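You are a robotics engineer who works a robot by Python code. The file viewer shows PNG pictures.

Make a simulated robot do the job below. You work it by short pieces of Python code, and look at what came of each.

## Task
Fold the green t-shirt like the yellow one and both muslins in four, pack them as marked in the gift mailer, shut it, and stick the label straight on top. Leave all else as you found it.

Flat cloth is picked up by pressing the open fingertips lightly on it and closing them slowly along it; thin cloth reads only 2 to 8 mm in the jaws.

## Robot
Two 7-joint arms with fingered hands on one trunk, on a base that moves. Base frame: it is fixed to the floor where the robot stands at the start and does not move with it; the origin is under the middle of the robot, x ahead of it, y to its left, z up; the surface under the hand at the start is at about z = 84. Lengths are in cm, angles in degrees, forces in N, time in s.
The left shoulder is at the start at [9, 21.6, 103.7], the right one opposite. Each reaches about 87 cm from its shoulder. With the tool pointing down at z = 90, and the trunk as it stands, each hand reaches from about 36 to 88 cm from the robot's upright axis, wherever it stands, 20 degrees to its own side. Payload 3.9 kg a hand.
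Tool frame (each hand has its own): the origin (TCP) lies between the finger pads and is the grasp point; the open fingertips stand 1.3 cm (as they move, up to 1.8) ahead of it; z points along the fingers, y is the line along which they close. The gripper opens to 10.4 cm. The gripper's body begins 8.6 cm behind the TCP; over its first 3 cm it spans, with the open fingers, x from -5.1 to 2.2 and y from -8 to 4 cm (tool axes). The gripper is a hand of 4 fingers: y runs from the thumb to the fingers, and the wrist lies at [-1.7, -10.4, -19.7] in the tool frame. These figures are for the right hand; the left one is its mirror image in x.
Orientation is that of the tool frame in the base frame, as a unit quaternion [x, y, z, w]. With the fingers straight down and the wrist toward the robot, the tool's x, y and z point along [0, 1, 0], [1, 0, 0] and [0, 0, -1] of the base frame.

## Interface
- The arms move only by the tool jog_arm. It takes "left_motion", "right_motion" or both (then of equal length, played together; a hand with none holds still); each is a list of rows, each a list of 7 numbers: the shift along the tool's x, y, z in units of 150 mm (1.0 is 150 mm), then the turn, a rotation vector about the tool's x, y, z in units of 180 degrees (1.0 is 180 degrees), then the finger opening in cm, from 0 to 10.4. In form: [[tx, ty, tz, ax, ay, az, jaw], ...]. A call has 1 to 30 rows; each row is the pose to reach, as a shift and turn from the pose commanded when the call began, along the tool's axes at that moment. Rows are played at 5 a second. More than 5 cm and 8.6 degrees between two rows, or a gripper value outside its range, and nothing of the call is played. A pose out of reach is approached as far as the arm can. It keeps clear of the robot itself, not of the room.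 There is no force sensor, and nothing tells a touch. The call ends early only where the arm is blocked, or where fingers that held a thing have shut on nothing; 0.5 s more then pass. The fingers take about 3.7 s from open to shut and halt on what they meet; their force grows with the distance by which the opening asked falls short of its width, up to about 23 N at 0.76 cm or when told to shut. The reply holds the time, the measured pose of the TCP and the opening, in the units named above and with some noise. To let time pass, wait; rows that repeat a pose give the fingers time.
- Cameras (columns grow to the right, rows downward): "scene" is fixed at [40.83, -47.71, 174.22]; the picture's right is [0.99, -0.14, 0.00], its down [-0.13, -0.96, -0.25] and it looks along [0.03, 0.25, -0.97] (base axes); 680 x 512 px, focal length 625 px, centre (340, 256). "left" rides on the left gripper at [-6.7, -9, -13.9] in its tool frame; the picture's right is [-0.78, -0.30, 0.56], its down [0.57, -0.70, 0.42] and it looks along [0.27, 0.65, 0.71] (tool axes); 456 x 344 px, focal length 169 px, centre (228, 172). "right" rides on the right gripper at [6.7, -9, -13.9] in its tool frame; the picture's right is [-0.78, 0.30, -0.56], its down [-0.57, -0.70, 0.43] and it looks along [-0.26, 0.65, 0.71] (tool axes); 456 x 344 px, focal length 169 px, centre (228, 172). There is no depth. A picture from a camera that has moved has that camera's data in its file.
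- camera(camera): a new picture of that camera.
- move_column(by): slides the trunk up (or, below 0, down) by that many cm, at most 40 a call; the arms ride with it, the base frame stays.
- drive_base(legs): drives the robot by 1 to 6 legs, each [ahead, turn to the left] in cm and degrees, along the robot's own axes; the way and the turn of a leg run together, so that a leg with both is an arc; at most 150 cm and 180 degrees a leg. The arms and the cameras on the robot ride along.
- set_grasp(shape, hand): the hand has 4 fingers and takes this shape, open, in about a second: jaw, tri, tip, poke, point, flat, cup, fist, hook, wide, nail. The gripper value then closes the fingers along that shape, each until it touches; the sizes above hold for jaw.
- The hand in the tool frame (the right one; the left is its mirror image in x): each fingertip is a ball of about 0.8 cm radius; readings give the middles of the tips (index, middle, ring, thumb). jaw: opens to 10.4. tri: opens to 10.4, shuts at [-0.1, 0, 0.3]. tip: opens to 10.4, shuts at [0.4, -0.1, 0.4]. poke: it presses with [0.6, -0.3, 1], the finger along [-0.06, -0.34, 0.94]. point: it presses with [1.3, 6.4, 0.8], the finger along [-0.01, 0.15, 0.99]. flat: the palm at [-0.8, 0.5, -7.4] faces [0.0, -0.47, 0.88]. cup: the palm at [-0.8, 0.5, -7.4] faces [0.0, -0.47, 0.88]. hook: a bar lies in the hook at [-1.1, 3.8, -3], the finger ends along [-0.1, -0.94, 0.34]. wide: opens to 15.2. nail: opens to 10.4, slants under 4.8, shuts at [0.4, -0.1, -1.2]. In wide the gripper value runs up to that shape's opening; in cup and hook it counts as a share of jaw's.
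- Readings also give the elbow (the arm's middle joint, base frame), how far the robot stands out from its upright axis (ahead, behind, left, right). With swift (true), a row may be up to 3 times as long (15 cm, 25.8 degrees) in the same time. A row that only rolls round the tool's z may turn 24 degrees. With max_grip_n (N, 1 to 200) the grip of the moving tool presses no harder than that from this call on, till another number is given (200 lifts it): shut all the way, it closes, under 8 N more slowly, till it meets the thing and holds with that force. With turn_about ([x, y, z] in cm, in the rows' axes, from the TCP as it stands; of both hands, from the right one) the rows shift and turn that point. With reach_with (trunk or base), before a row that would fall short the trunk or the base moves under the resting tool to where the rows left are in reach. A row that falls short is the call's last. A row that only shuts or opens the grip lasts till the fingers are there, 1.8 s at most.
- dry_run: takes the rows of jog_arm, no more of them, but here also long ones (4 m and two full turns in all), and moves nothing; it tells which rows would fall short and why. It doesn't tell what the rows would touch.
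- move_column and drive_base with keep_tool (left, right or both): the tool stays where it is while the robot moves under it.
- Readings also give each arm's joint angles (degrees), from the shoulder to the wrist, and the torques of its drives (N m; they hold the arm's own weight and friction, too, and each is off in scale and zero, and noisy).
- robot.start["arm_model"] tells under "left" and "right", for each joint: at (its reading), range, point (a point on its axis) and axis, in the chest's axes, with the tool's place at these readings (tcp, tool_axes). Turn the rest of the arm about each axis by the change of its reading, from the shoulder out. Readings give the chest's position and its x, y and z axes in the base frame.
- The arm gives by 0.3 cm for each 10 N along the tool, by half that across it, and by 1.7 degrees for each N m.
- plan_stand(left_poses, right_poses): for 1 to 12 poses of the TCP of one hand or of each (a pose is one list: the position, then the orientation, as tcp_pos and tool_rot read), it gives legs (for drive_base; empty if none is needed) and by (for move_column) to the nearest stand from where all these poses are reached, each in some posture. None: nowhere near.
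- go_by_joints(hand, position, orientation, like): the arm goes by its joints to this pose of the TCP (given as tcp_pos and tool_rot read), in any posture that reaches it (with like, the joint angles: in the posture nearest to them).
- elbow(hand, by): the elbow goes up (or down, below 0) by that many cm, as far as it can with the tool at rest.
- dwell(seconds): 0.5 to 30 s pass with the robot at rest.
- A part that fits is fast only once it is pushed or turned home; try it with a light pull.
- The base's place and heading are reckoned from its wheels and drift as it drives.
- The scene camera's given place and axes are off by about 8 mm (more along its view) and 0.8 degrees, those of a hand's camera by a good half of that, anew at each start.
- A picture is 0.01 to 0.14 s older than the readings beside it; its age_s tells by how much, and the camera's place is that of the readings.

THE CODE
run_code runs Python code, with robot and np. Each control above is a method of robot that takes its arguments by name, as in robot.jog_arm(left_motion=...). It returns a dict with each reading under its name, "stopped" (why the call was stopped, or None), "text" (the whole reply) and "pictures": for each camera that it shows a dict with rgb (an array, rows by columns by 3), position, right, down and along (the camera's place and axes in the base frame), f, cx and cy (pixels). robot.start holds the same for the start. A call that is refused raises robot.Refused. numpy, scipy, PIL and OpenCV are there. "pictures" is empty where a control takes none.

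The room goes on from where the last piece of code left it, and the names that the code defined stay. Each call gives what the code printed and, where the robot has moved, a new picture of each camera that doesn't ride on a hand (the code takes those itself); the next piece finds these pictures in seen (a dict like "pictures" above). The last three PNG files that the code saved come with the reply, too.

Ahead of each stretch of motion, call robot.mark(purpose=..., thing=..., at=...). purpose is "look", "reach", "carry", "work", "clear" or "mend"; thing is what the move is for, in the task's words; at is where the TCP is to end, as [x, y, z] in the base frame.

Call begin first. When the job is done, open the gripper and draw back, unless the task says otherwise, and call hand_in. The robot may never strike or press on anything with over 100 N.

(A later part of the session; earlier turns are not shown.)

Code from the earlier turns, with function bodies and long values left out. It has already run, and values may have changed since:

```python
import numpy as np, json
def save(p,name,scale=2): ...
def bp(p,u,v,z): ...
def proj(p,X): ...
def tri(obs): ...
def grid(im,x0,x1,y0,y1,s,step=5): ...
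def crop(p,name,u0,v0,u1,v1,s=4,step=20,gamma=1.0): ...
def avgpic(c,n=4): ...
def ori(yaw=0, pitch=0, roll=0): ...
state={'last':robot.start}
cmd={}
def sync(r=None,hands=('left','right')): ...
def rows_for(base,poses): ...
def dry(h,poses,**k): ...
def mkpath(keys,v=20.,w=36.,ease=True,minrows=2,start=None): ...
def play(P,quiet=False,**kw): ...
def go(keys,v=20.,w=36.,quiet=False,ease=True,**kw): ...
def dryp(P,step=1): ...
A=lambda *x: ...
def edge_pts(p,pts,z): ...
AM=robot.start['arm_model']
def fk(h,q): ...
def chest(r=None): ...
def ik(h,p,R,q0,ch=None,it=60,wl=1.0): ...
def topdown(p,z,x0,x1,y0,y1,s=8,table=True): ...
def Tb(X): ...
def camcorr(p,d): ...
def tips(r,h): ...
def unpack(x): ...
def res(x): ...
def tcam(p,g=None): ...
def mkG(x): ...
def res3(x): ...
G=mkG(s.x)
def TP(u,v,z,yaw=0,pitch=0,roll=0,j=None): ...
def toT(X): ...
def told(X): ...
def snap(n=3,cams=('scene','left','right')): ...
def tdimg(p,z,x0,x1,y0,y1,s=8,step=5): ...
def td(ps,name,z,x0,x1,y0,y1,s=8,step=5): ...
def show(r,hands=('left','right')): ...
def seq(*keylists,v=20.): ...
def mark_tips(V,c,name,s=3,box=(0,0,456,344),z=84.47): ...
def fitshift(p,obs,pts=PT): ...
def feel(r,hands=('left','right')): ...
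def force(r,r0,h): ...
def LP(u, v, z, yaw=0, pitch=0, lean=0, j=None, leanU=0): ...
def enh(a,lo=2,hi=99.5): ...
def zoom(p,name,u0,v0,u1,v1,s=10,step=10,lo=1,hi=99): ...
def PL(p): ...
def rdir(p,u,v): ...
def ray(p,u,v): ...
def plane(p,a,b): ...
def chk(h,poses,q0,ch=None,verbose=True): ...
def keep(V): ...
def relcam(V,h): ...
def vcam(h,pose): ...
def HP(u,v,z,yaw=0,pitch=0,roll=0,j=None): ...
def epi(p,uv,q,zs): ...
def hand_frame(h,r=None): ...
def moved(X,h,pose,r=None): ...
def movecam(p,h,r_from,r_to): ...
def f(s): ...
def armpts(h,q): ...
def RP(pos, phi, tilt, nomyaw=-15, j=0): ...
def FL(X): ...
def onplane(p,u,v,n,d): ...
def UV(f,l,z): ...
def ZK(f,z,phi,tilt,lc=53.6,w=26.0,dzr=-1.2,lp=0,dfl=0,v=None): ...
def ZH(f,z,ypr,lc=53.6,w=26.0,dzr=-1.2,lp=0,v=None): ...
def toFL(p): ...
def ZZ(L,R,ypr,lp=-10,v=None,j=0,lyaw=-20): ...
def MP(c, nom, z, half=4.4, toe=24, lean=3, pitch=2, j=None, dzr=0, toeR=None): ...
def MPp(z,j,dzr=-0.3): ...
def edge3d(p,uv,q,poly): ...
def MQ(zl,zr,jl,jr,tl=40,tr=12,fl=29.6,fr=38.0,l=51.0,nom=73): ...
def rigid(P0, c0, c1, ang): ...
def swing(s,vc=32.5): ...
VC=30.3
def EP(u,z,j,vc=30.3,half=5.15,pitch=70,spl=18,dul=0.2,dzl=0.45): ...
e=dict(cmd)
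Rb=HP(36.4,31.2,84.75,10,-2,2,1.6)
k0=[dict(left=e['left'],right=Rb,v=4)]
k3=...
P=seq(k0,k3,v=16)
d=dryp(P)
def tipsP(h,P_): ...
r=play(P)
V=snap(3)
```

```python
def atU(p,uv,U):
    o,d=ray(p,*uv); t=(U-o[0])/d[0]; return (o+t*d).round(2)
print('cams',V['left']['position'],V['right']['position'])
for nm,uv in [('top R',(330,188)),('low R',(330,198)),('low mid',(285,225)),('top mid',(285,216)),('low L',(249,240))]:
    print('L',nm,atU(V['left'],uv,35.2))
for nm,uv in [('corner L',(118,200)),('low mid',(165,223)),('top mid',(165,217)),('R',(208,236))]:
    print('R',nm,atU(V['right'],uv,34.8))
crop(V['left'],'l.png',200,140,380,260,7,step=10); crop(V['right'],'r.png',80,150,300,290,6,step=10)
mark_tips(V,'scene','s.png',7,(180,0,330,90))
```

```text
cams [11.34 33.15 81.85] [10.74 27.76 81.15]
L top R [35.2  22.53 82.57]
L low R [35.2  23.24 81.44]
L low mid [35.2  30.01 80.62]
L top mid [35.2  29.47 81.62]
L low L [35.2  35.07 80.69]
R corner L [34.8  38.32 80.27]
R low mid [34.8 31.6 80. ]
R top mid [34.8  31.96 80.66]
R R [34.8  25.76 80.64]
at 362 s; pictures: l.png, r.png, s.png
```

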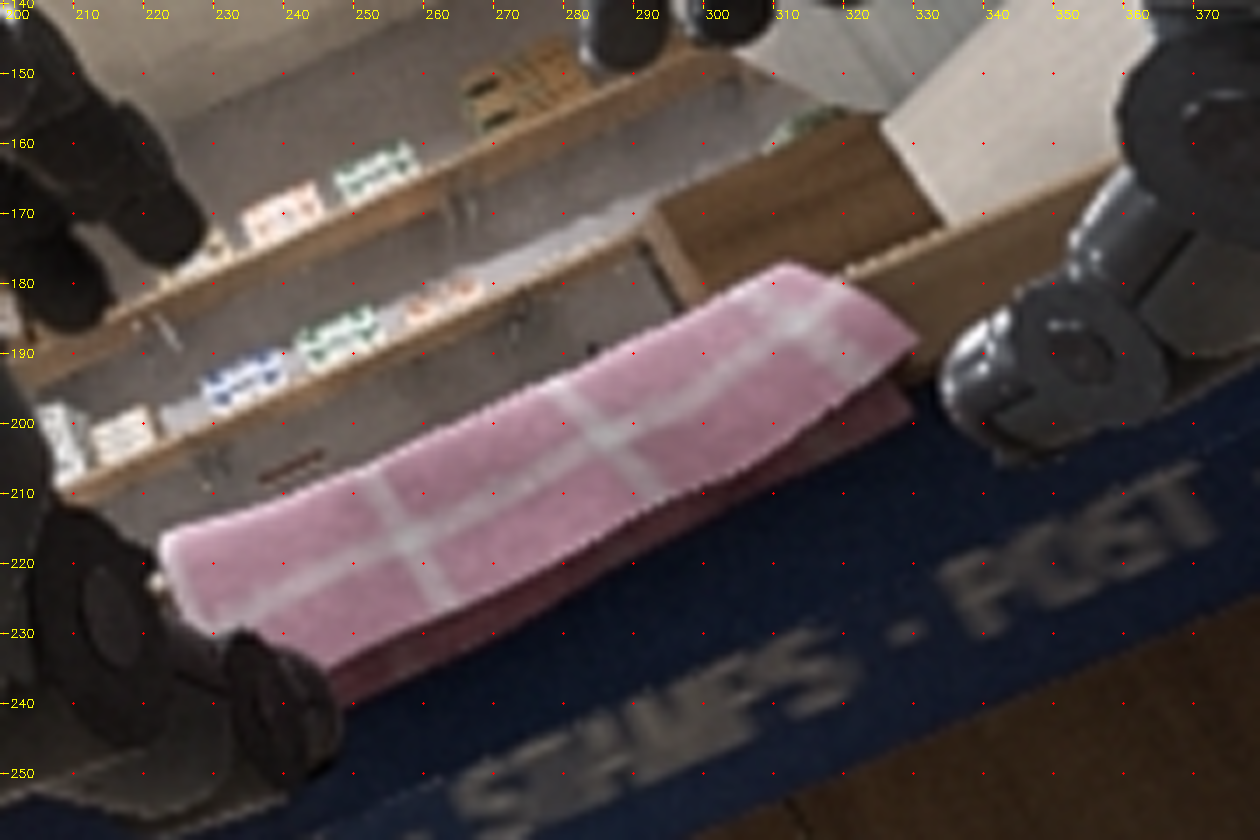

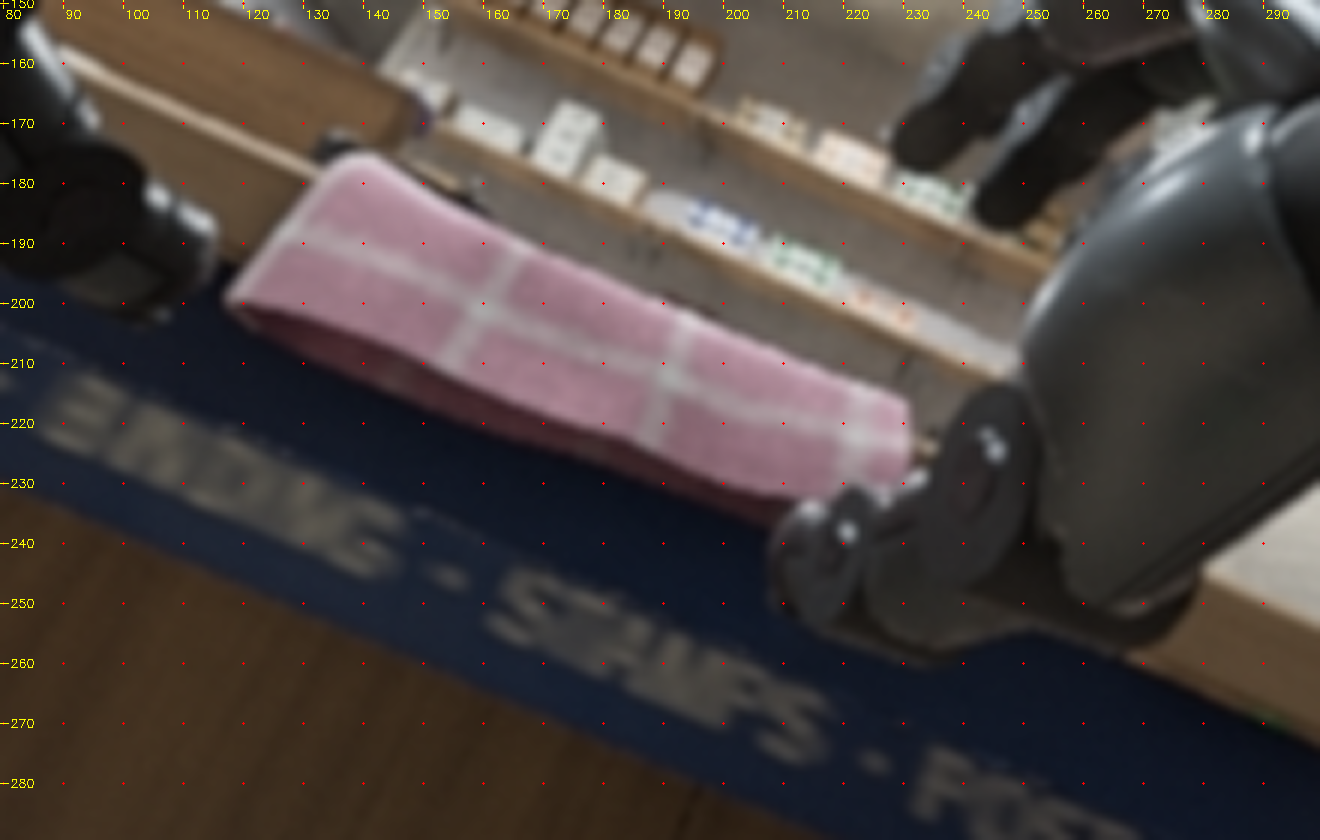

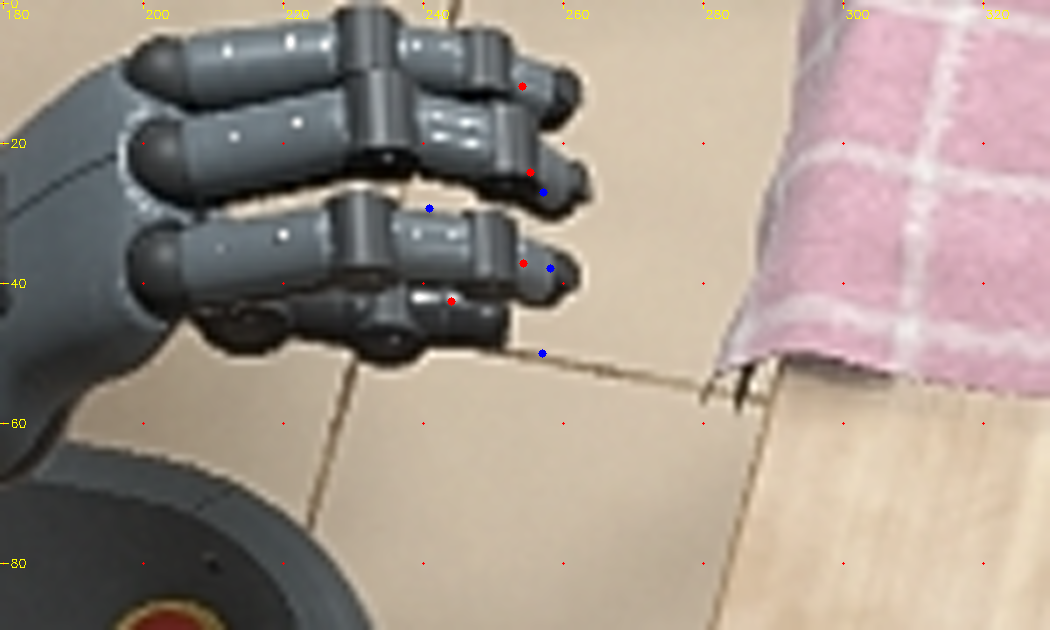

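```python
print('R edge',atU(V['right'],(131,178),35.6),atU(V['right'],(116,193),35.6),'L edge',atU(V['left'],(320,179),35.8),atU(V['left'],(328,195),35.8))
OFF={'left':A(0.3,0.5,-0.1),'right':A(0.5,-0.45,0.45)}
def TH_(h,u,v,z,j,pitch=70,spl=18,yaw=0):
    """pose whose thumb ball centre is at true (u,v,z)"""
    p,R,_=HP(0,0,0,yaw,pitch,spl if h=='right' else -spl,j)
    X=A(u,v,z)-OFF[h]-(G['R']*R).apply(A(0,-(0.88+j/2),0.3))
    return HP(*X,yaw,pitch,spl if h=='right' else -spl,j)
def T2(u,z,j,vl=35.9,vr=24.7,**k):
    d=dict(left=TH_('left',u,vl,z,j),right=TH_('right',u,vr,z,j)); d.update(k); return d
ks=[T2(31.5,79.6,6.6),T2(36.6,79.5,6.6),T2(36.6,80.3,6.0,t=0.35),T2(35.8,80.8,5.2,t=0.35),T2(35.0,81.4,4.2,t=0.4),T2(34.5,82.4,2.9,t=0.5),T2(34.5,83.4,1.4,t=0.6),T2(34.5,84.0,0,t=0.6)]
P=mkpath(ks,v=10)
d=dryp(P); print(len(P['left']),d.split('\n')[0],'min cam',min(np.linalg.norm(vcam('left',a)['position']-vcam('right',b)['position']) for a,b in zip(P['left'],P['right'])))
for i in range(0,len(P['left']),2): print(i,(tipsP('left',P['left'][i])+OFF['left'])[[1,2,3]].round(1).tolist(),(tipsP('right',P['right'][i])+OFF['right'])[[1,2,3]].round(1).tolist())
```

```text
R edge [35.6  38.84 83.53] [35.6  39.41 80.94] L edge [35.8  22.74 84.2 ] [35.8  23.   81.87]
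21 every row is in reach min cam 5.574901433392078
0 [[31.6, 36.9, 88.3], [31.8, 38.9, 88.2], [28.3, 35.9, 80.7]] [[31.6, 23.8, 88.3], [31.8, 21.7, 88.2], [28.3, 24.8, 80.8]]
2 [[34.9, 36.9, 87.2], [35.1, 39.0, 87.1], [31.6, 35.9, 79.6]] [[34.9, 23.7, 87.2], [35.1, 21.6, 87.1], [31.6, 24.7, 79.6]]
4 [[39.4, 36.9, 87.1], [39.7, 39.0, 87.0], [36.1, 35.9, 79.5]] [[39.4, 23.7, 87.1], [39.7, 21.6, 87.0], [36.1, 24.7, 79.5]]
6 [[39.7, 36.9, 87.3], [40.0, 39.0, 87.3], [36.6, 35.9, 80.1]] [[39.7, 23.7, 87.3], [40.0, 21.6, 87.3], [36.6, 24.7, 80.1]]
8 [[38.7, 36.9, 87.1], [39.0, 39.0, 87.0], [35.9, 35.9, 80.7]] [[38.7, 23.7, 87.1], [39.0, 21.6, 87.0], [35.9, 24.7, 80.7]]
10 [[37.6, 36.9, 86.8], [37.8, 39.0, 86.7], [35.1, 35.9, 81.3]] [[37.6, 23.7, 86.8], [37.8, 21.6, 86.7], [35.1, 24.7, 81.3]]
12 [[36.7, 36.9, 86.6], [37.0, 39.0, 86.5], [34.6, 35.9, 82.1]] [[36.7, 23.7, 86.6], [37.0, 21.6, 86.5], [34.6, 24.7, 82.1]]
14 [[36.3, 36.9, 86.4], [36.5, 39.0, 86.3], [34.5, 35.9, 82.8]] [[36.3, 23.7, 86.4], [36.5, 21.6, 86.3], [34.5, 24.7, 82.8]]
16 [[36.0, 36.9, 86.1], [36.2, 39.0, 86.0], [34.5, 35.9, 83.4]] [[36.0, 23.7, 86.1], [36.2, 21.6, 86.0], [34.5, 24.7, 83.4]]
18 [[35.7, 36.9, 85.7], [35.9, 39.0, 85.6], [34.5, 35.9, 83.8]] [[35.7, 23.7, 85.7], [35.9, 21.6, 85.6], [34.5, 24.7, 83.8]]
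20 [[35.5, 36.9, 85.4], [35.8, 39.0, 85.3], [34.5, 35.9, 84.0]] [[35.5, 23.7, 85.4], [35.8, 21.6, 85.3], [34.5, 24.7, 84.0]]
at 362 s; pictures: scene
```

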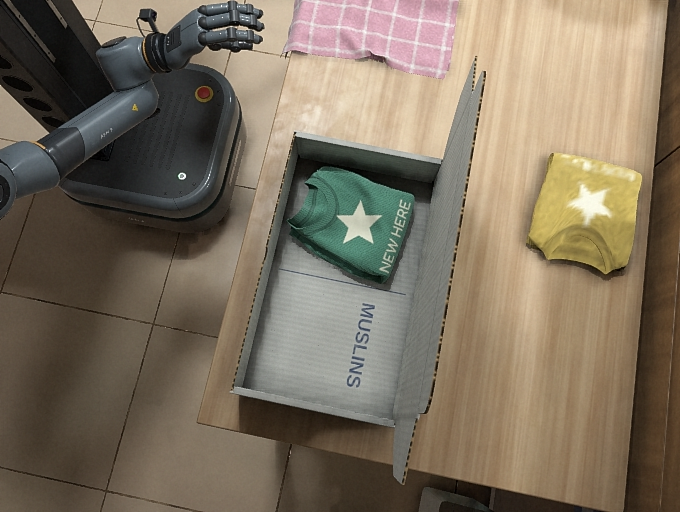

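```python
robot.mark(purpose='reach',thing='pink muslin',at=told([34,25.2,84.5]))
P1={h:P[h][:15] for h in P}; P2={h:P[h][15:] for h in P}
r=play(P1)
V=snap(3); keep(V)
crop(V['left'],'l.png',160,110,400,290,5,step=20); crop(V['right'],'r.png',60,110,300,290,5,step=20)
crop(V['scene'],'s.png',220,0,480,100,5,step=20)
```

```text
left tcp [34.56 35.42 84.9 ] err [-0.06 -0.07 -0.03] rot [ 0.2 -0.2 -0. ] gap 2.57 elbow [ 1. 72. 95.] q [8.0, 47.8, -66.9, 103.2, -101.7, -63.7, 140.2]
right tcp [34.36 25.05 84.37] err [-0.06 -0.   -0.01] rot [ 0.1 -0.2  0.1] gap 2.31 elbow [  3. -12.  95.] q [10.5, 48.3, -70.8, 102.3, -99.6, -67.5, 139.6]
t 365.8 stopped None chest [-10.45  30.14 116.1 ]
at 366 s; pictures: scene, l.png, r.png, s.png
```

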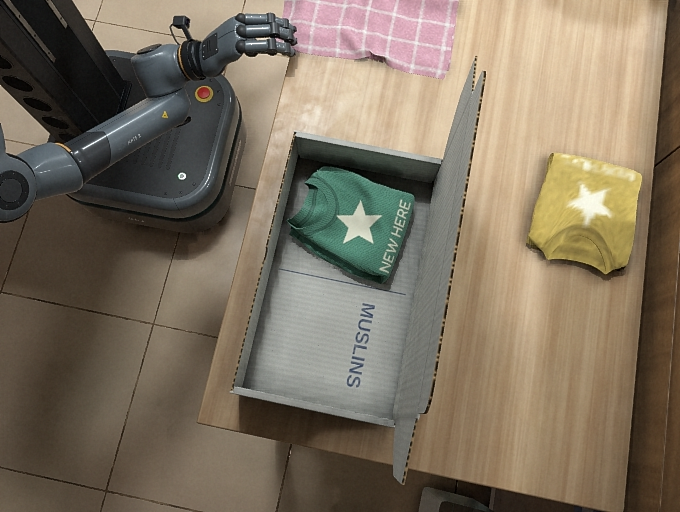

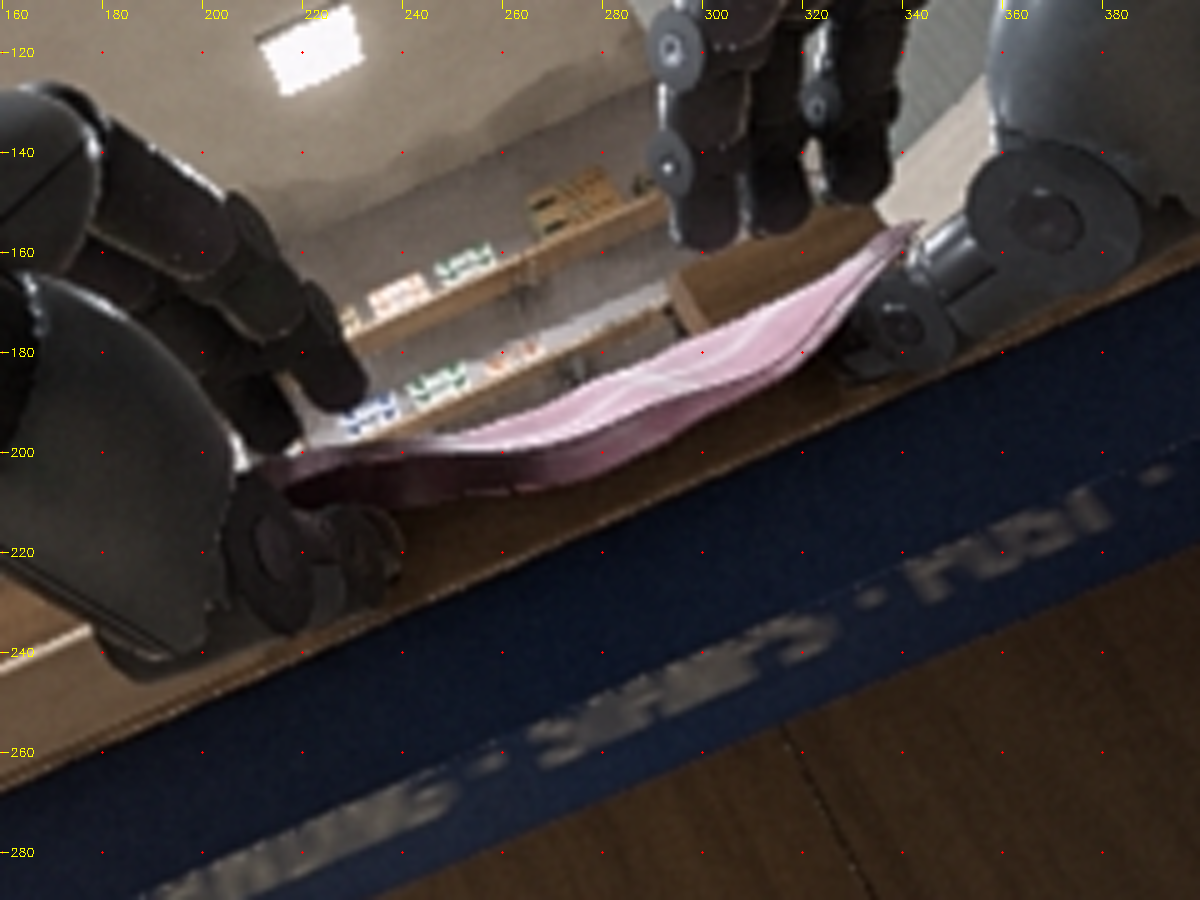

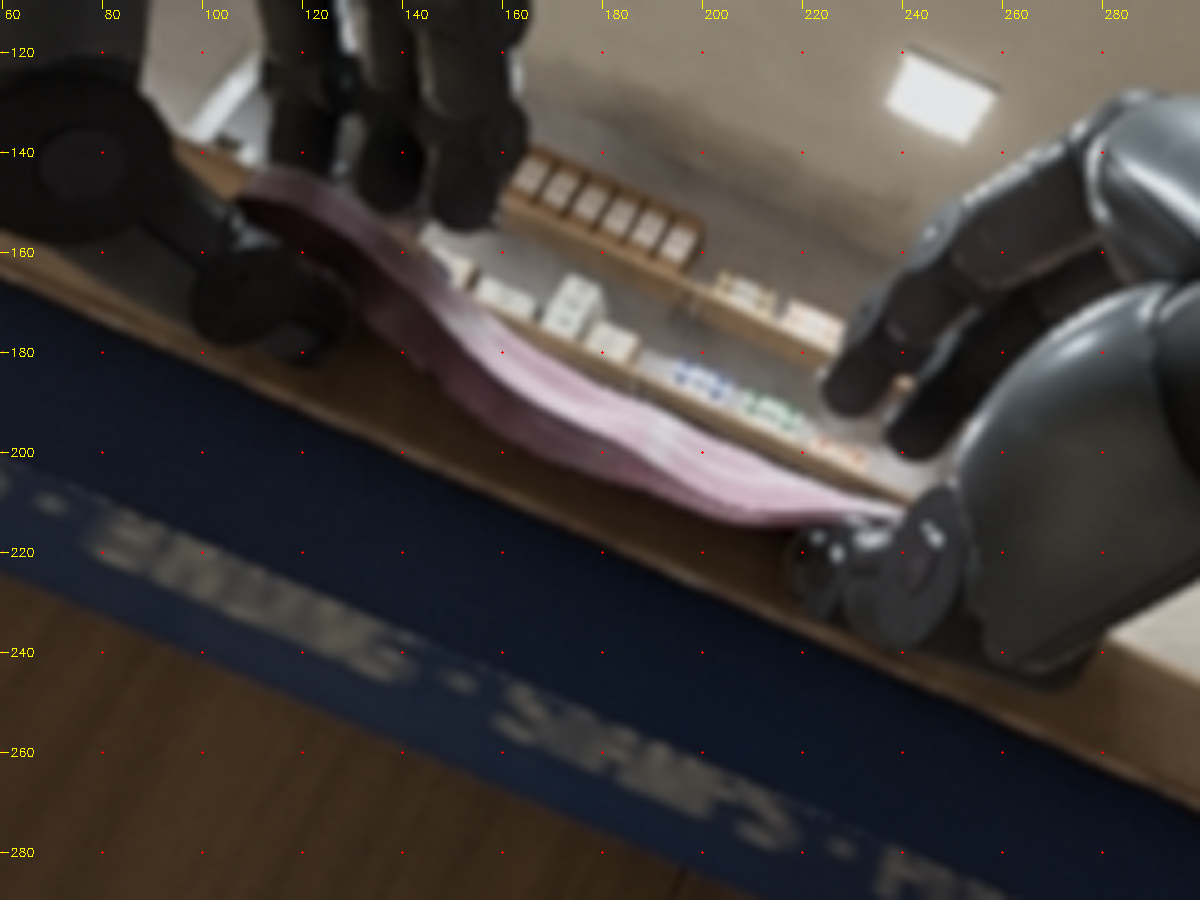

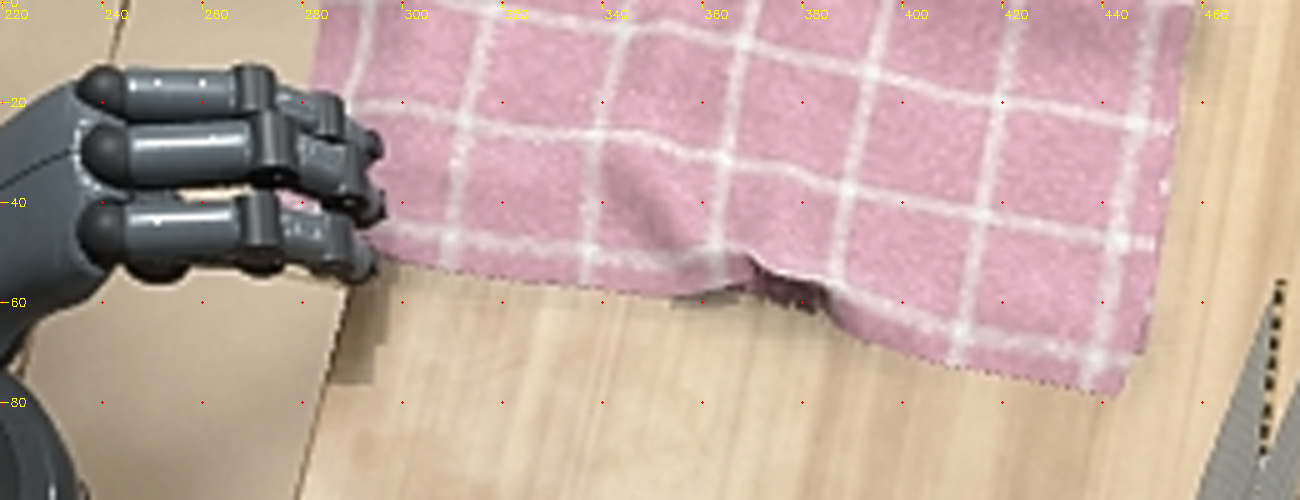

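```python
r=play(P2,quiet=True); feel(r)
def E2(u,z,pitch,j=0,vc=30.3,half=5.6,spl=18,du=0,**k):
    """pair by true TCP place"""
    d={}
    for h,s in (('left',1),('right',-1)):
        d[h]=HP(*(A(u+s*du,vc+s*half,z)-OFF[h]),0,pitch,-s*spl,j)
    d.update(k); return d
print([ (toT(cmd[h][0])+OFF[h]).round(2) for h in cmd])
ks=[E2(33,87,68),E2(28.5,92,56),E2(27.5,96,46)]
k2=[E2(33,97.8,36),E2(39,94.5,24),E2(43,89.8,14),E2(44.4,86.6,10)]
P=seq(ks,k2,v=12); d=dryp(P); print(d.split('\n')[0],'min cam',min(np.linalg.norm(vcam('left',a)['position']-vcam('right',b)['position']) for a,b in zip(P['left'],P['right'])))
if d.startswith('every'):
    robot.mark(purpose='work',thing='pink muslin',at=told([44,25.2,86.2]))
    r=go(ks,v=12)
    V=snap(3); keep(V)
    crop(V['left'],'l.png',0,0,456,344,3,step=40); crop(V['right'],'r.png',0,0,456,344,3,step=40)
    td([V['scene'],V['left'],V['right']],'t.png',84.4,22,62,17,45,16,5)
```

```text
left z 85.08 err 0.06 rot [ 0.3 -0.2 -0.1] gap 0.41 [[-0.79, 0.89, 0.31], [1.13, 0.69, 0.35], [2.97, 0.43, 0.0], [-0.03, -0.58, 0.09]] [5.81, 2.0, 2.58, 9.17, -0.17, -1.04, 0.05]
right z 84.51 err 0.04 rot [ 0.1 -0.2  0.1] gap 0.34 [[0.87, 0.94, 0.4], [-1.16, 0.63, 0.33], [-2.99, 0.5, 0.06], [-0.11, -0.37, 0.09]] [6.26, 2.34, 4.33, 7.07, -0.22, -0.85, -0.09]
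[array([34.53, 35.99, 84.92]), array([34.53, 24.61, 84.92])]
left hand would fall short: row 10, 11, 12, 13, 14, 15, 16, 17 (row 10: joint 4 at its end (1 is at the shoulder); short by 2.1 cm and 3.0 degrees; another posture of the arm reaches the last pose; with reach_with the robot looks for a place from which the rows are in reach) min cam 5.464651044217731
at 370 s; pictures: scene
```

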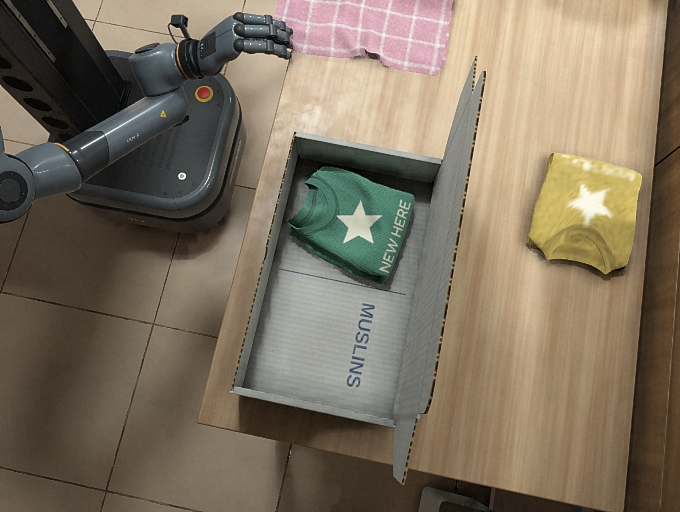

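```python
r=state['last']; c,Rc=chest()
ka=[E2(33,86.8,69),E2(27.5,88,66)]
print(dryp(mkpath(ka,v=12)).split('\n')[0])
kb=[E2(27.5,97,66),E2(33,97.8,54),E2(39,94.5,36),E2(43,89.8,18),E2(44.4,86.6,10)]
for h in ('left','right'):
    q=chk(h,[k[h] for k in ka],r[h+'_joint angles'])
    chk(h,[k[h] for k in kb],q,(c+A(0,0,9),Rc))
print(AM['left']['range'])
```

```text
every row is in reach
left [33. 35. 87.] e 0.00 [   5.   50.  -66.  109. -101.  -63.  136.] elbow [-0. 73. 96.]
left [27. 35. 88.] e 0.01 [  -2.   53.  -67.  118. -102.  -64.  131.] elbow [-4. 74. 97.]
left [27. 35. 97.] e 0.01 [  -2.   53.  -67.  118. -102.  -64.  131.] elbow [ -4.  74. 106.]
left [33. 35. 98.] e 0.00 [ -1.  52. -60. 123. -81. -52. 120.] elbow [ -3.  74. 105.]
left [39. 35. 95.] e 0.00 [  8.  49. -58. 121. -46. -48. 102.] elbow [  2.  72. 105.]
left [43. 35. 90.] e 0.00 [ 20.  48. -61. 116. -14. -50.  92.] elbow [  7.  72. 106.]
left [44. 35. 87.] e 0.00 [ 25.  46. -62. 111.  -2. -50.  89.] elbow [ 10.  71. 106.]
right [32. 25. 86.] e 0.00 [  8.  51. -70. 109. -99. -67. 136.] elbow [  2. -13.  96.]
right [27. 25. 88.] e 0.01 [   2.   54.  -72.  117. -100.  -68.  131.] elbow [ -2. -14.  97.]
right [27. 25. 97.] e 0.01 [   2.   54.  -72.  117. -100.  -68.  131.] elbow [ -2. -14. 106.]
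right [32. 25. 97.] e 0.00 [  4.  54. -65. 123. -80. -57. 122.] elbow [ -0. -14. 106.]
right [38. 25. 94.] e 0.00 [ 12.  52. -63. 121. -47. -51. 108.] elbow [  4. -13. 106.]
right [42. 25. 89.] e 0.00 [ 24.  51. -65. 116. -16. -51.  98.] elbow [  9. -12. 107.]
right [44. 25. 86.] e 0.01 [ 29.  49. -67. 111.  -3. -49.  95.] elbow [ 11. -11. 108.]
[[-66.0, 170.0], [-23.0, 147.0], [-147.0, 147.0], [2.0, 144.0], [-164.0, 164.0], [-115.0, 115.0], [-172.0, 172.0]]
at 372 s; pictures: scene
```

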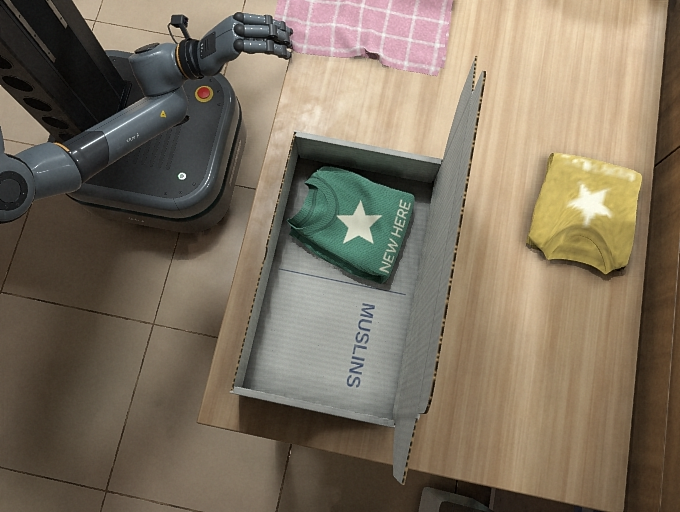

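```python
robot.mark(purpose='work',thing='pink muslin',at=told([44,25.2,86.2]))
r=go(ka,v=12,quiet=True)
keepj={h:cmd[h][2] for h in cmd}
r=robot.move_column(by=9); state['last']=r; sync(r)
for h in cmd: cmd[h]=(cmd[h][0],cmd[h][1],0.0)
show(r)
V=snap(3); keep(V)
crop(V['left'],'l.png',0,0,456,344,3,step=40); crop(V['right'],'r.png',0,0,456,344,3,step=40)
td([V['scene'],V['left'],V['right']],'t.png',84.4,22,62,17,45,16,5)
```

```text
left tcp [27.22 35.35 97.03] err [0. 0. 0.] rot [0. 0. 0.] gap 0.27 elbow [ -3.  74. 106.] q [0.0, 53.9, -69.6, 117.9, -101.3, -65.7, 131.6]
right tcp [26.99 25.16 96.49] err [0. 0. 0.] rot [0. 0. 0.] gap 0.34 elbow [ -1. -14. 106.] q [3.7, 54.2, -74.5, 117.0, -99.3, -70.2, 130.9]
t 376.2 stopped None chest [-10.41  30.14 125.15]
at 379 s; pictures: scene, l.png, r.png, t.png
```

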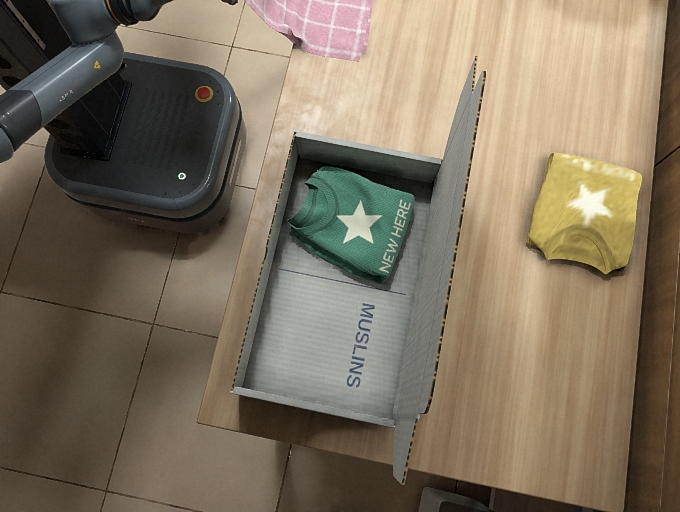

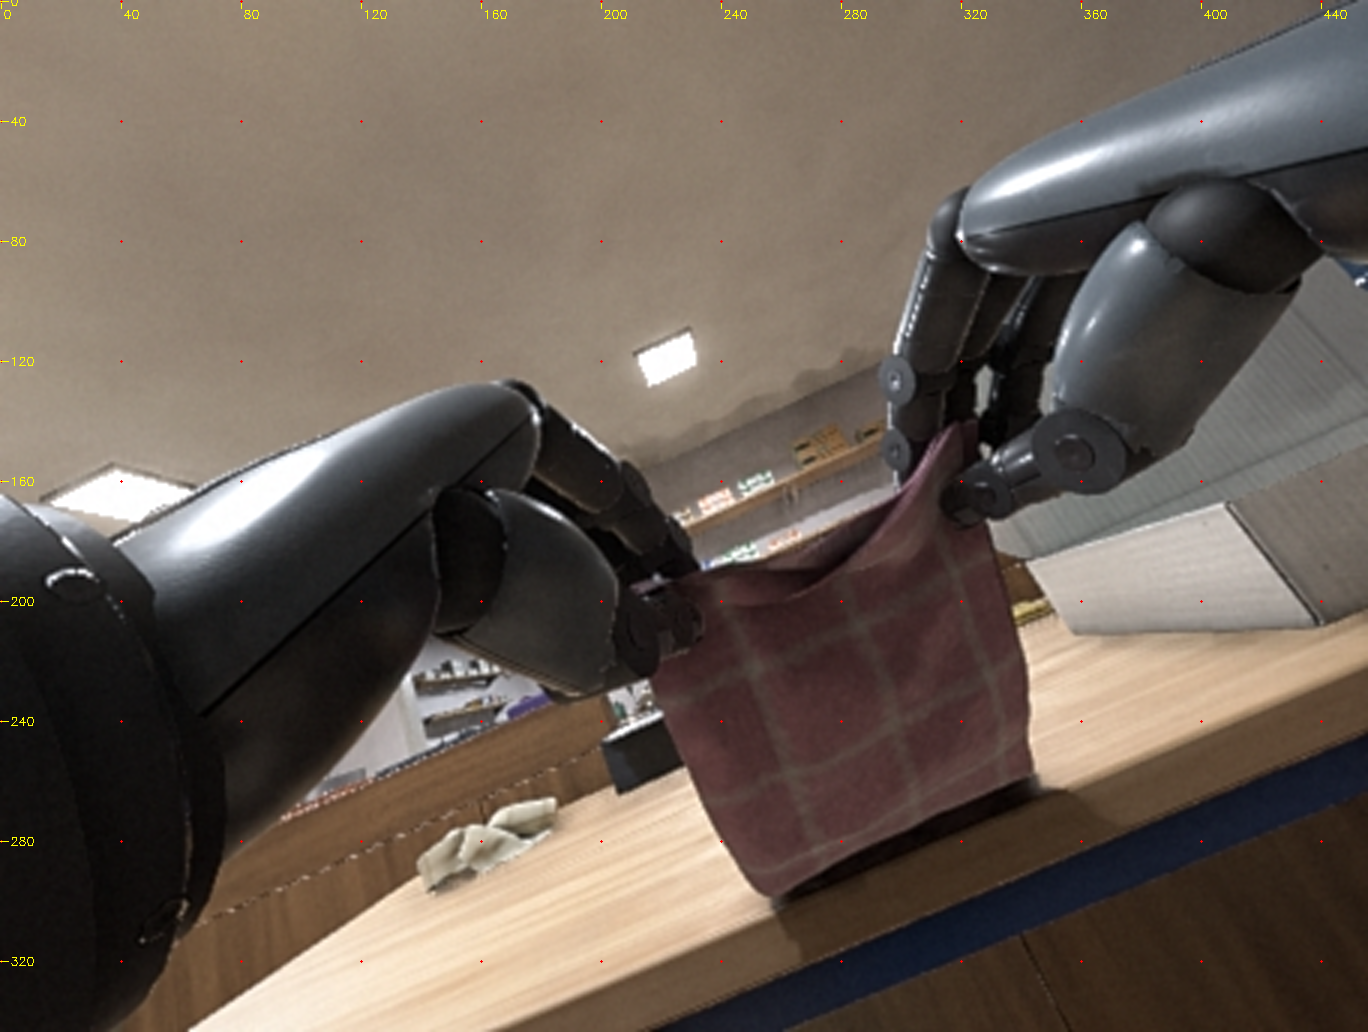

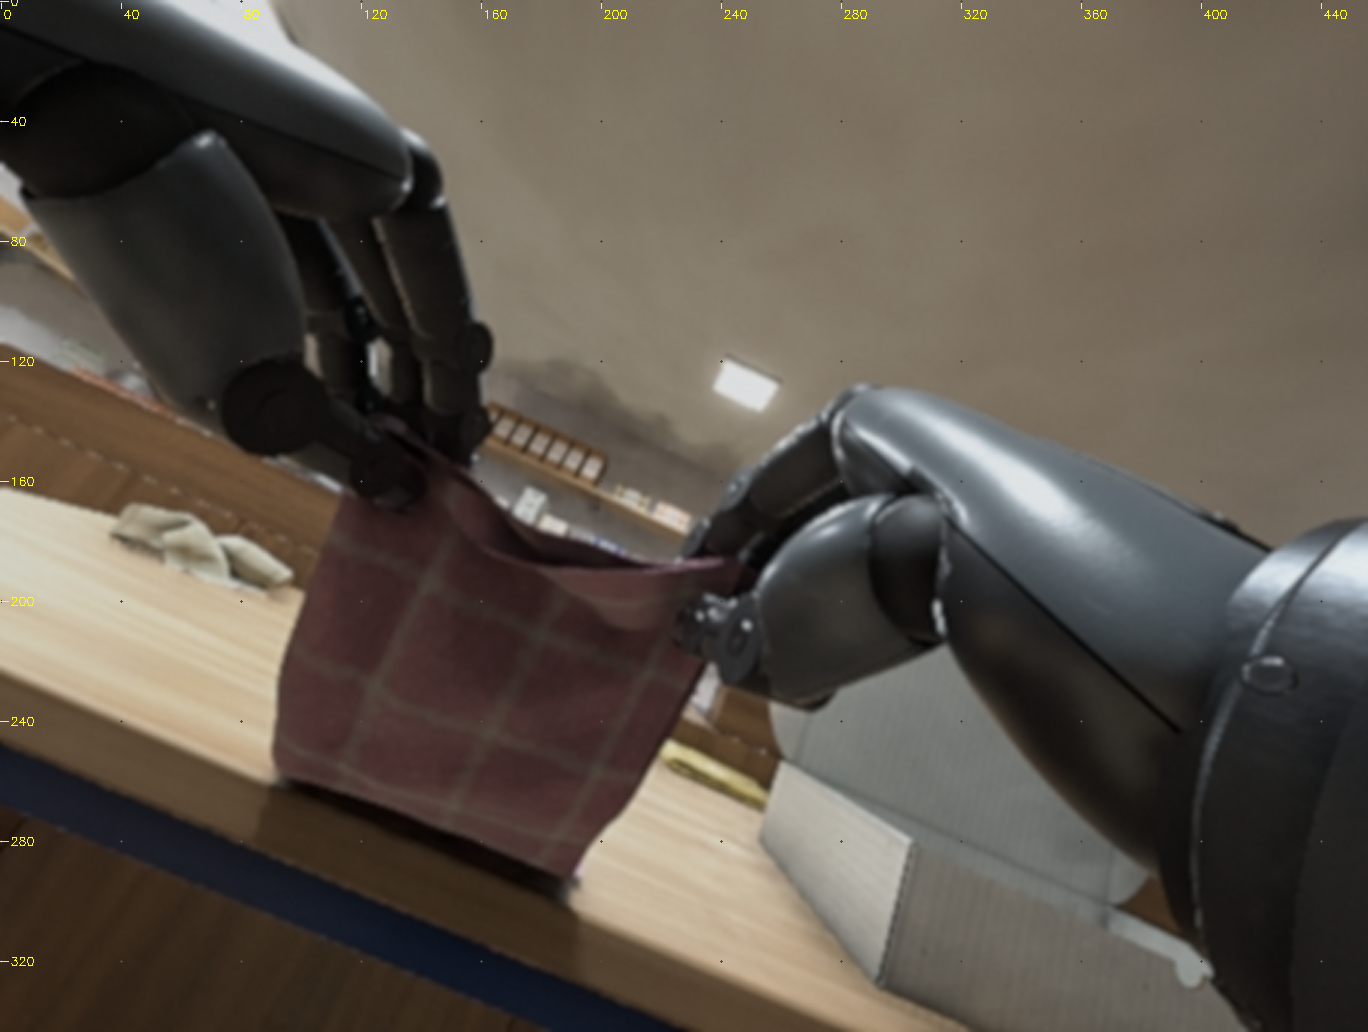

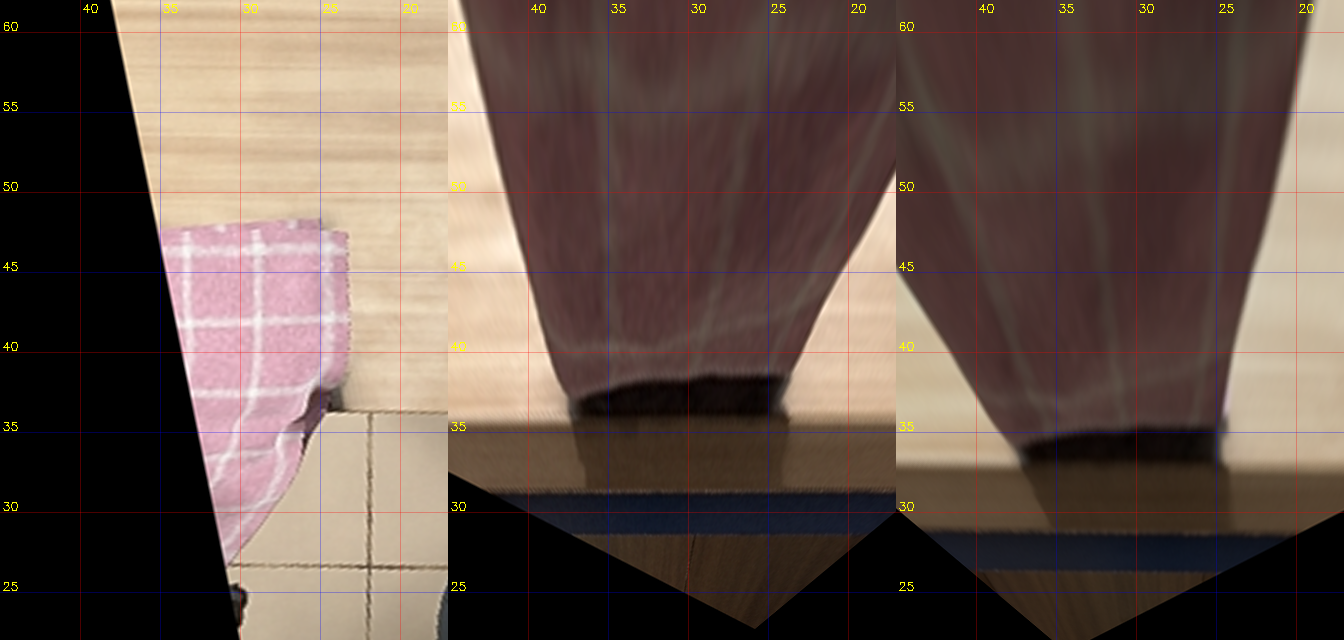

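```python
kb=[E2(33,97.8,54),E2(39,94.3,36),E2(42.5,89.5,18)]
P=mkpath(kb,v=12,w=32); d=dryp(P); print(d.split('\n')[0])
if d.startswith('every'):
    r=play(P)
    V=snap(3); keep(V)
    crop(V['left'],'l.png',0,0,456,344,3,step=40); crop(V['right'],'r.png',0,0,456,344,3,step=40)
    td([V['scene'],V['left'],V['right']],'t.png',84.4,26,58,17,45,16,5)
```

```text
every row is in reach
left tcp [42.11 35.46 89.63] err [-0.09  0.06  0.03] rot [ 0.3  0.  -0.1] gap 0.26 elbow [  8.  72. 106.] q [20.9, 49.0, -62.3, 116.7, -14.6, -50.7, 94.0]
right tcp [41.89 25.12 89.05] err [-0.11 -0.03  0.  ] rot [ 0.4 -0.2 -0.3] gap 0.34 elbow [  9. -12. 108.] q [23.7, 51.3, -66.1, 116.5, -15.9, -50.8, 98.7]
t 383.9 stopped None chest [-10.44  30.14 125.12]
at 386 s; pictures: scene, l.png, r.png, t.png
```

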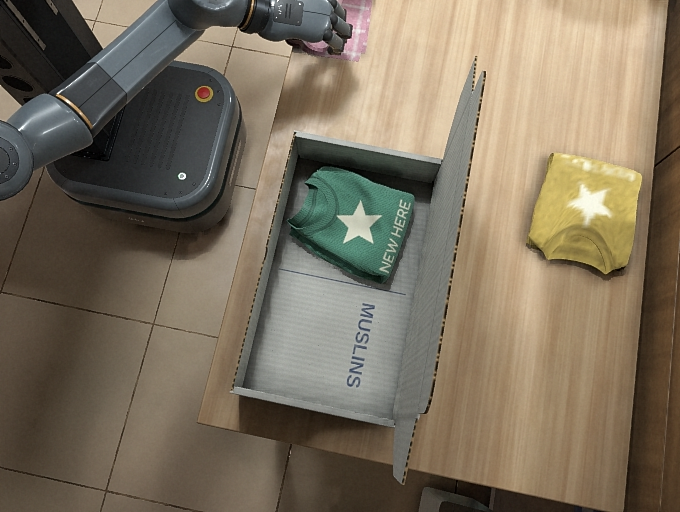

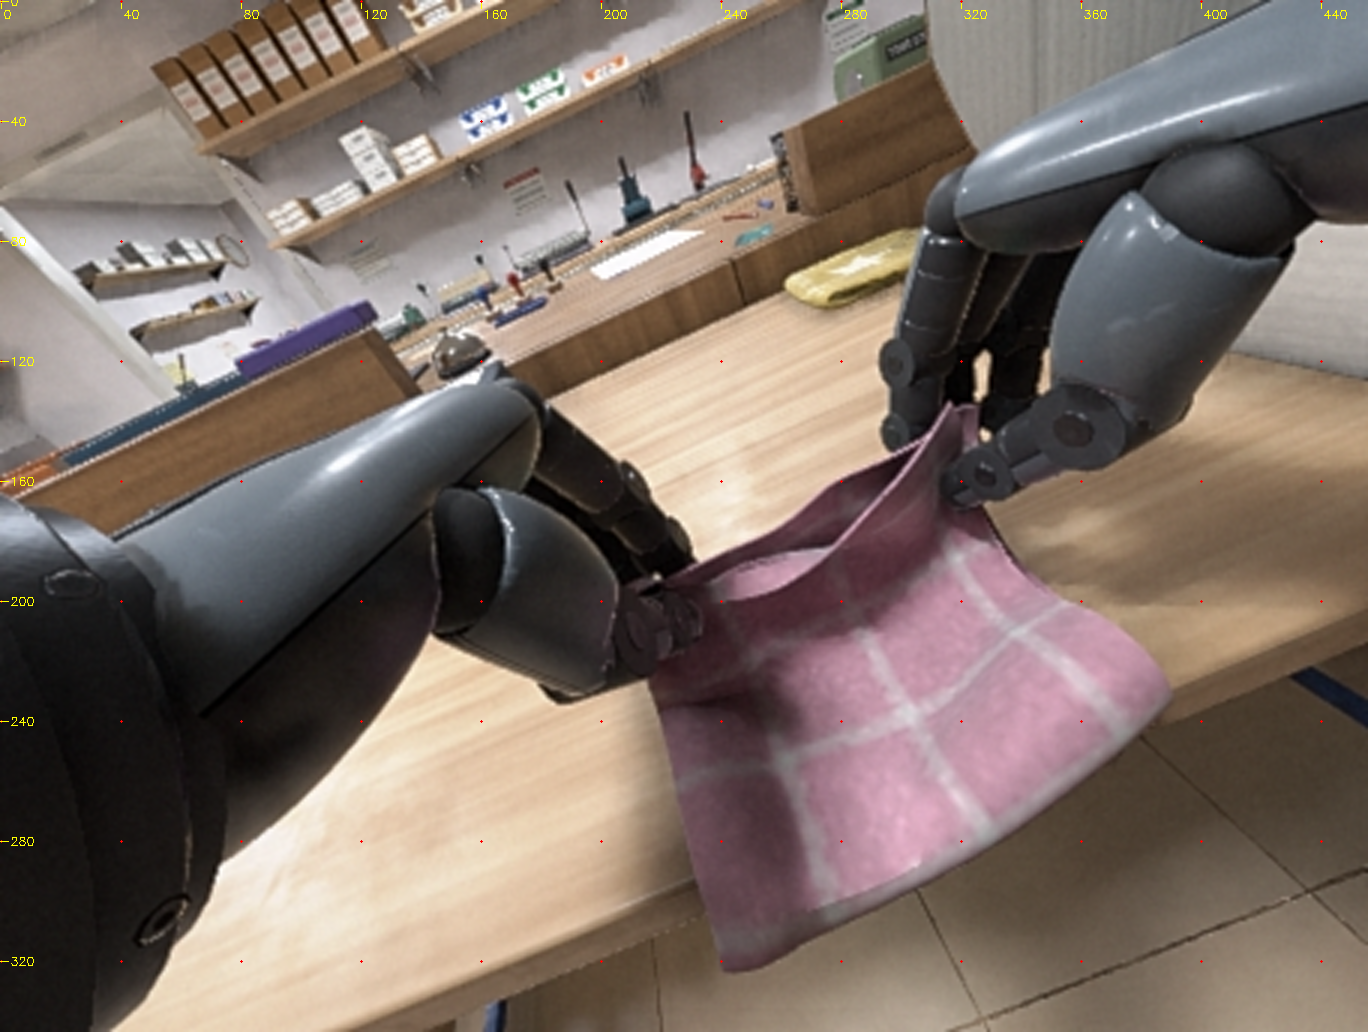

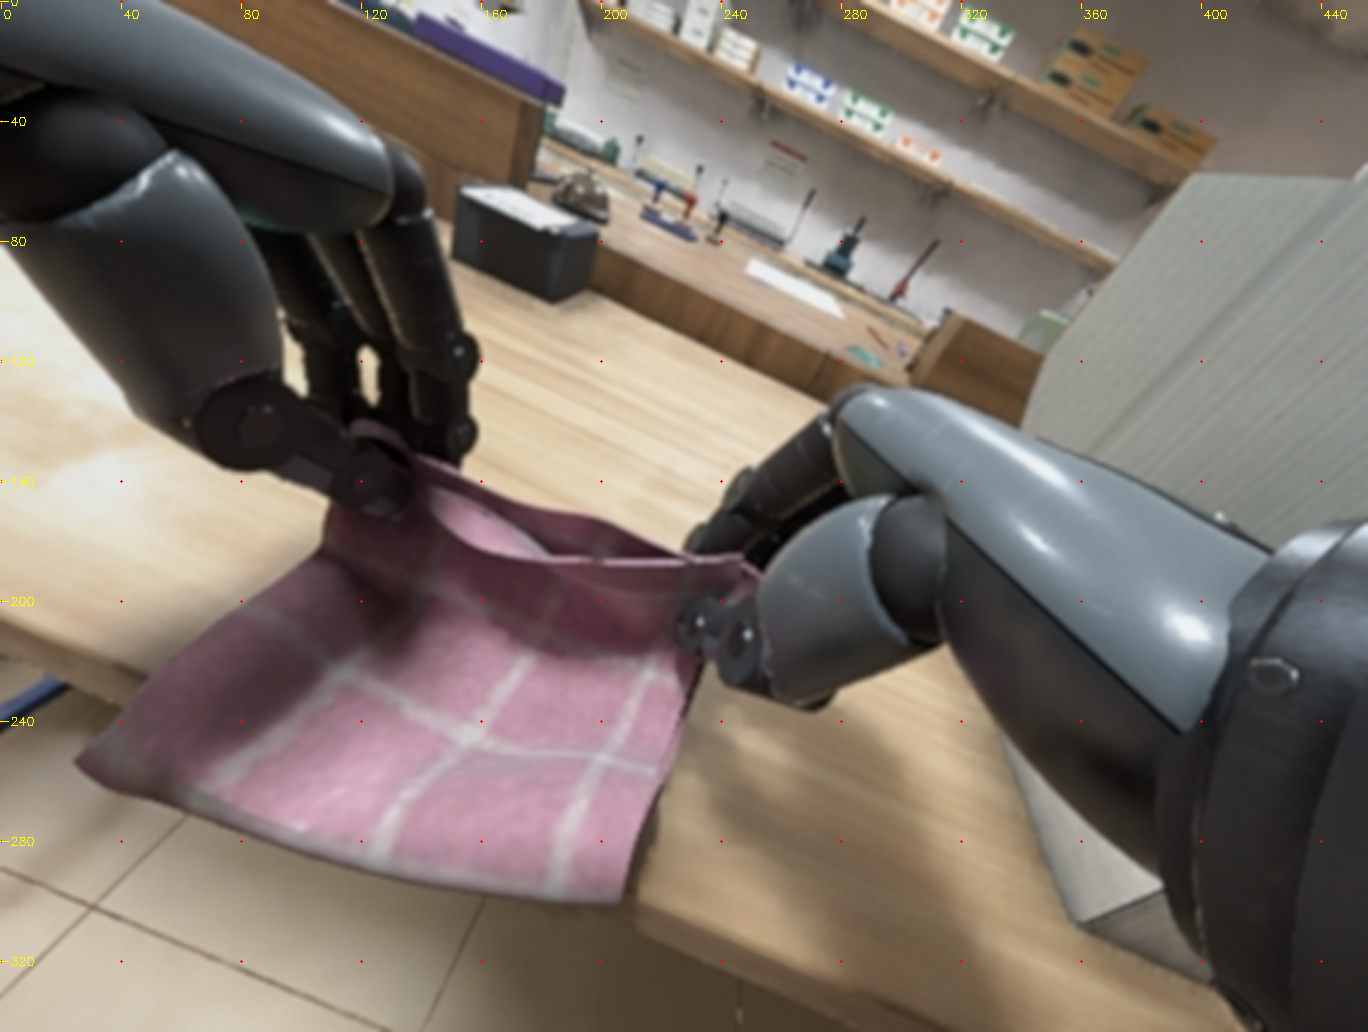

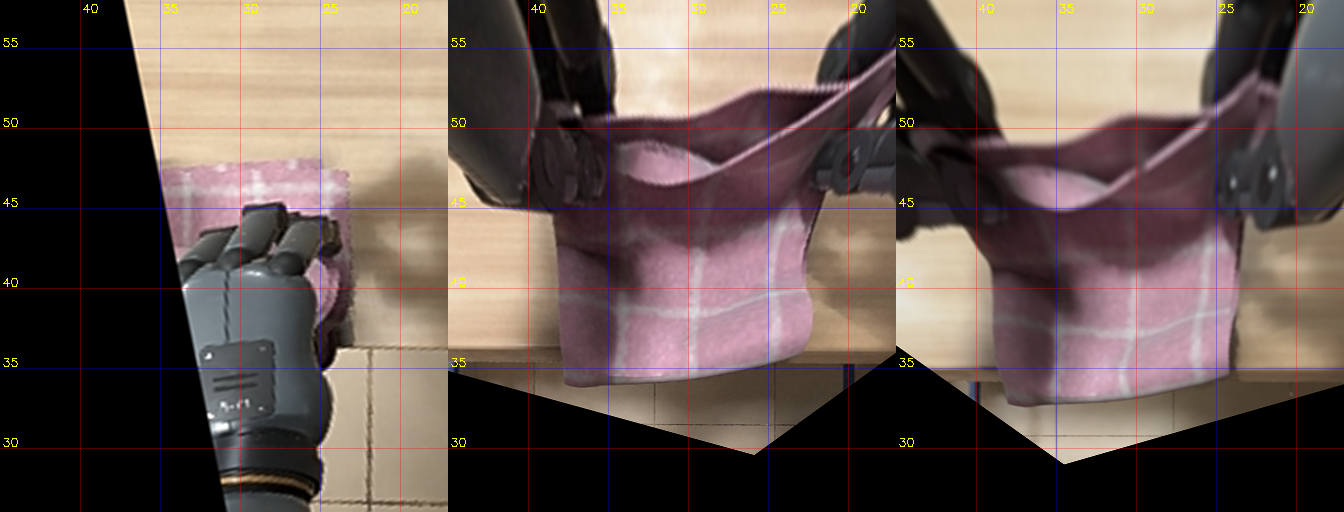

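```python
kc=[E2(44.2,87.6,12),E2(44.9,86.7,8)]
kd=[E2(45.6,86.7,8,j=1.6,t=0.6),E2(47.0,86.7,8,j=3.0,t=0.5),E2(50.0,86.9,8,j=3.5,t=0.5),E2(50.5,92,14,j=4.5,half=6.5,t=0.6)]
P=seq(kc,kd,v=10); d=dryp(P); print(d.split('\n')[0])
if d.startswith('every'):
    r=play(P)
    V=snap(3); keep(V)
    crop(V['left'],'l.png',0,0,456,344,3,step=40); crop(V['right'],'r.png',0,0,456,344,3,step=40)
    td([V['scene'],V['left'],V['right']],'t.png',84.8,26,58,17,45,16,5)
```

```text
every row is in reach
left tcp [50.16 36.42 92.02] err [-0.04  0.12 -0.08] rot [ 0.4  0.4 -0.3] gap 4.4 elbow [ 13.  71. 109.] q [33.8, 47.7, -60.3, 107.8, 6.0, -48.9, 85.8]
right tcp [50.   24.21 91.54] err [-0.   -0.04 -0.01] rot [ 0.2 -0.3 -0. ] gap 4.47 elbow [ 14. -11. 110.] q [35.8, 49.8, -63.9, 107.9, 4.2, -48.1, 90.5]
t 392.9 stopped None chest [-10.41  30.14 125.12]
at 393 s; pictures: scene, l.png, r.png, t.png
```

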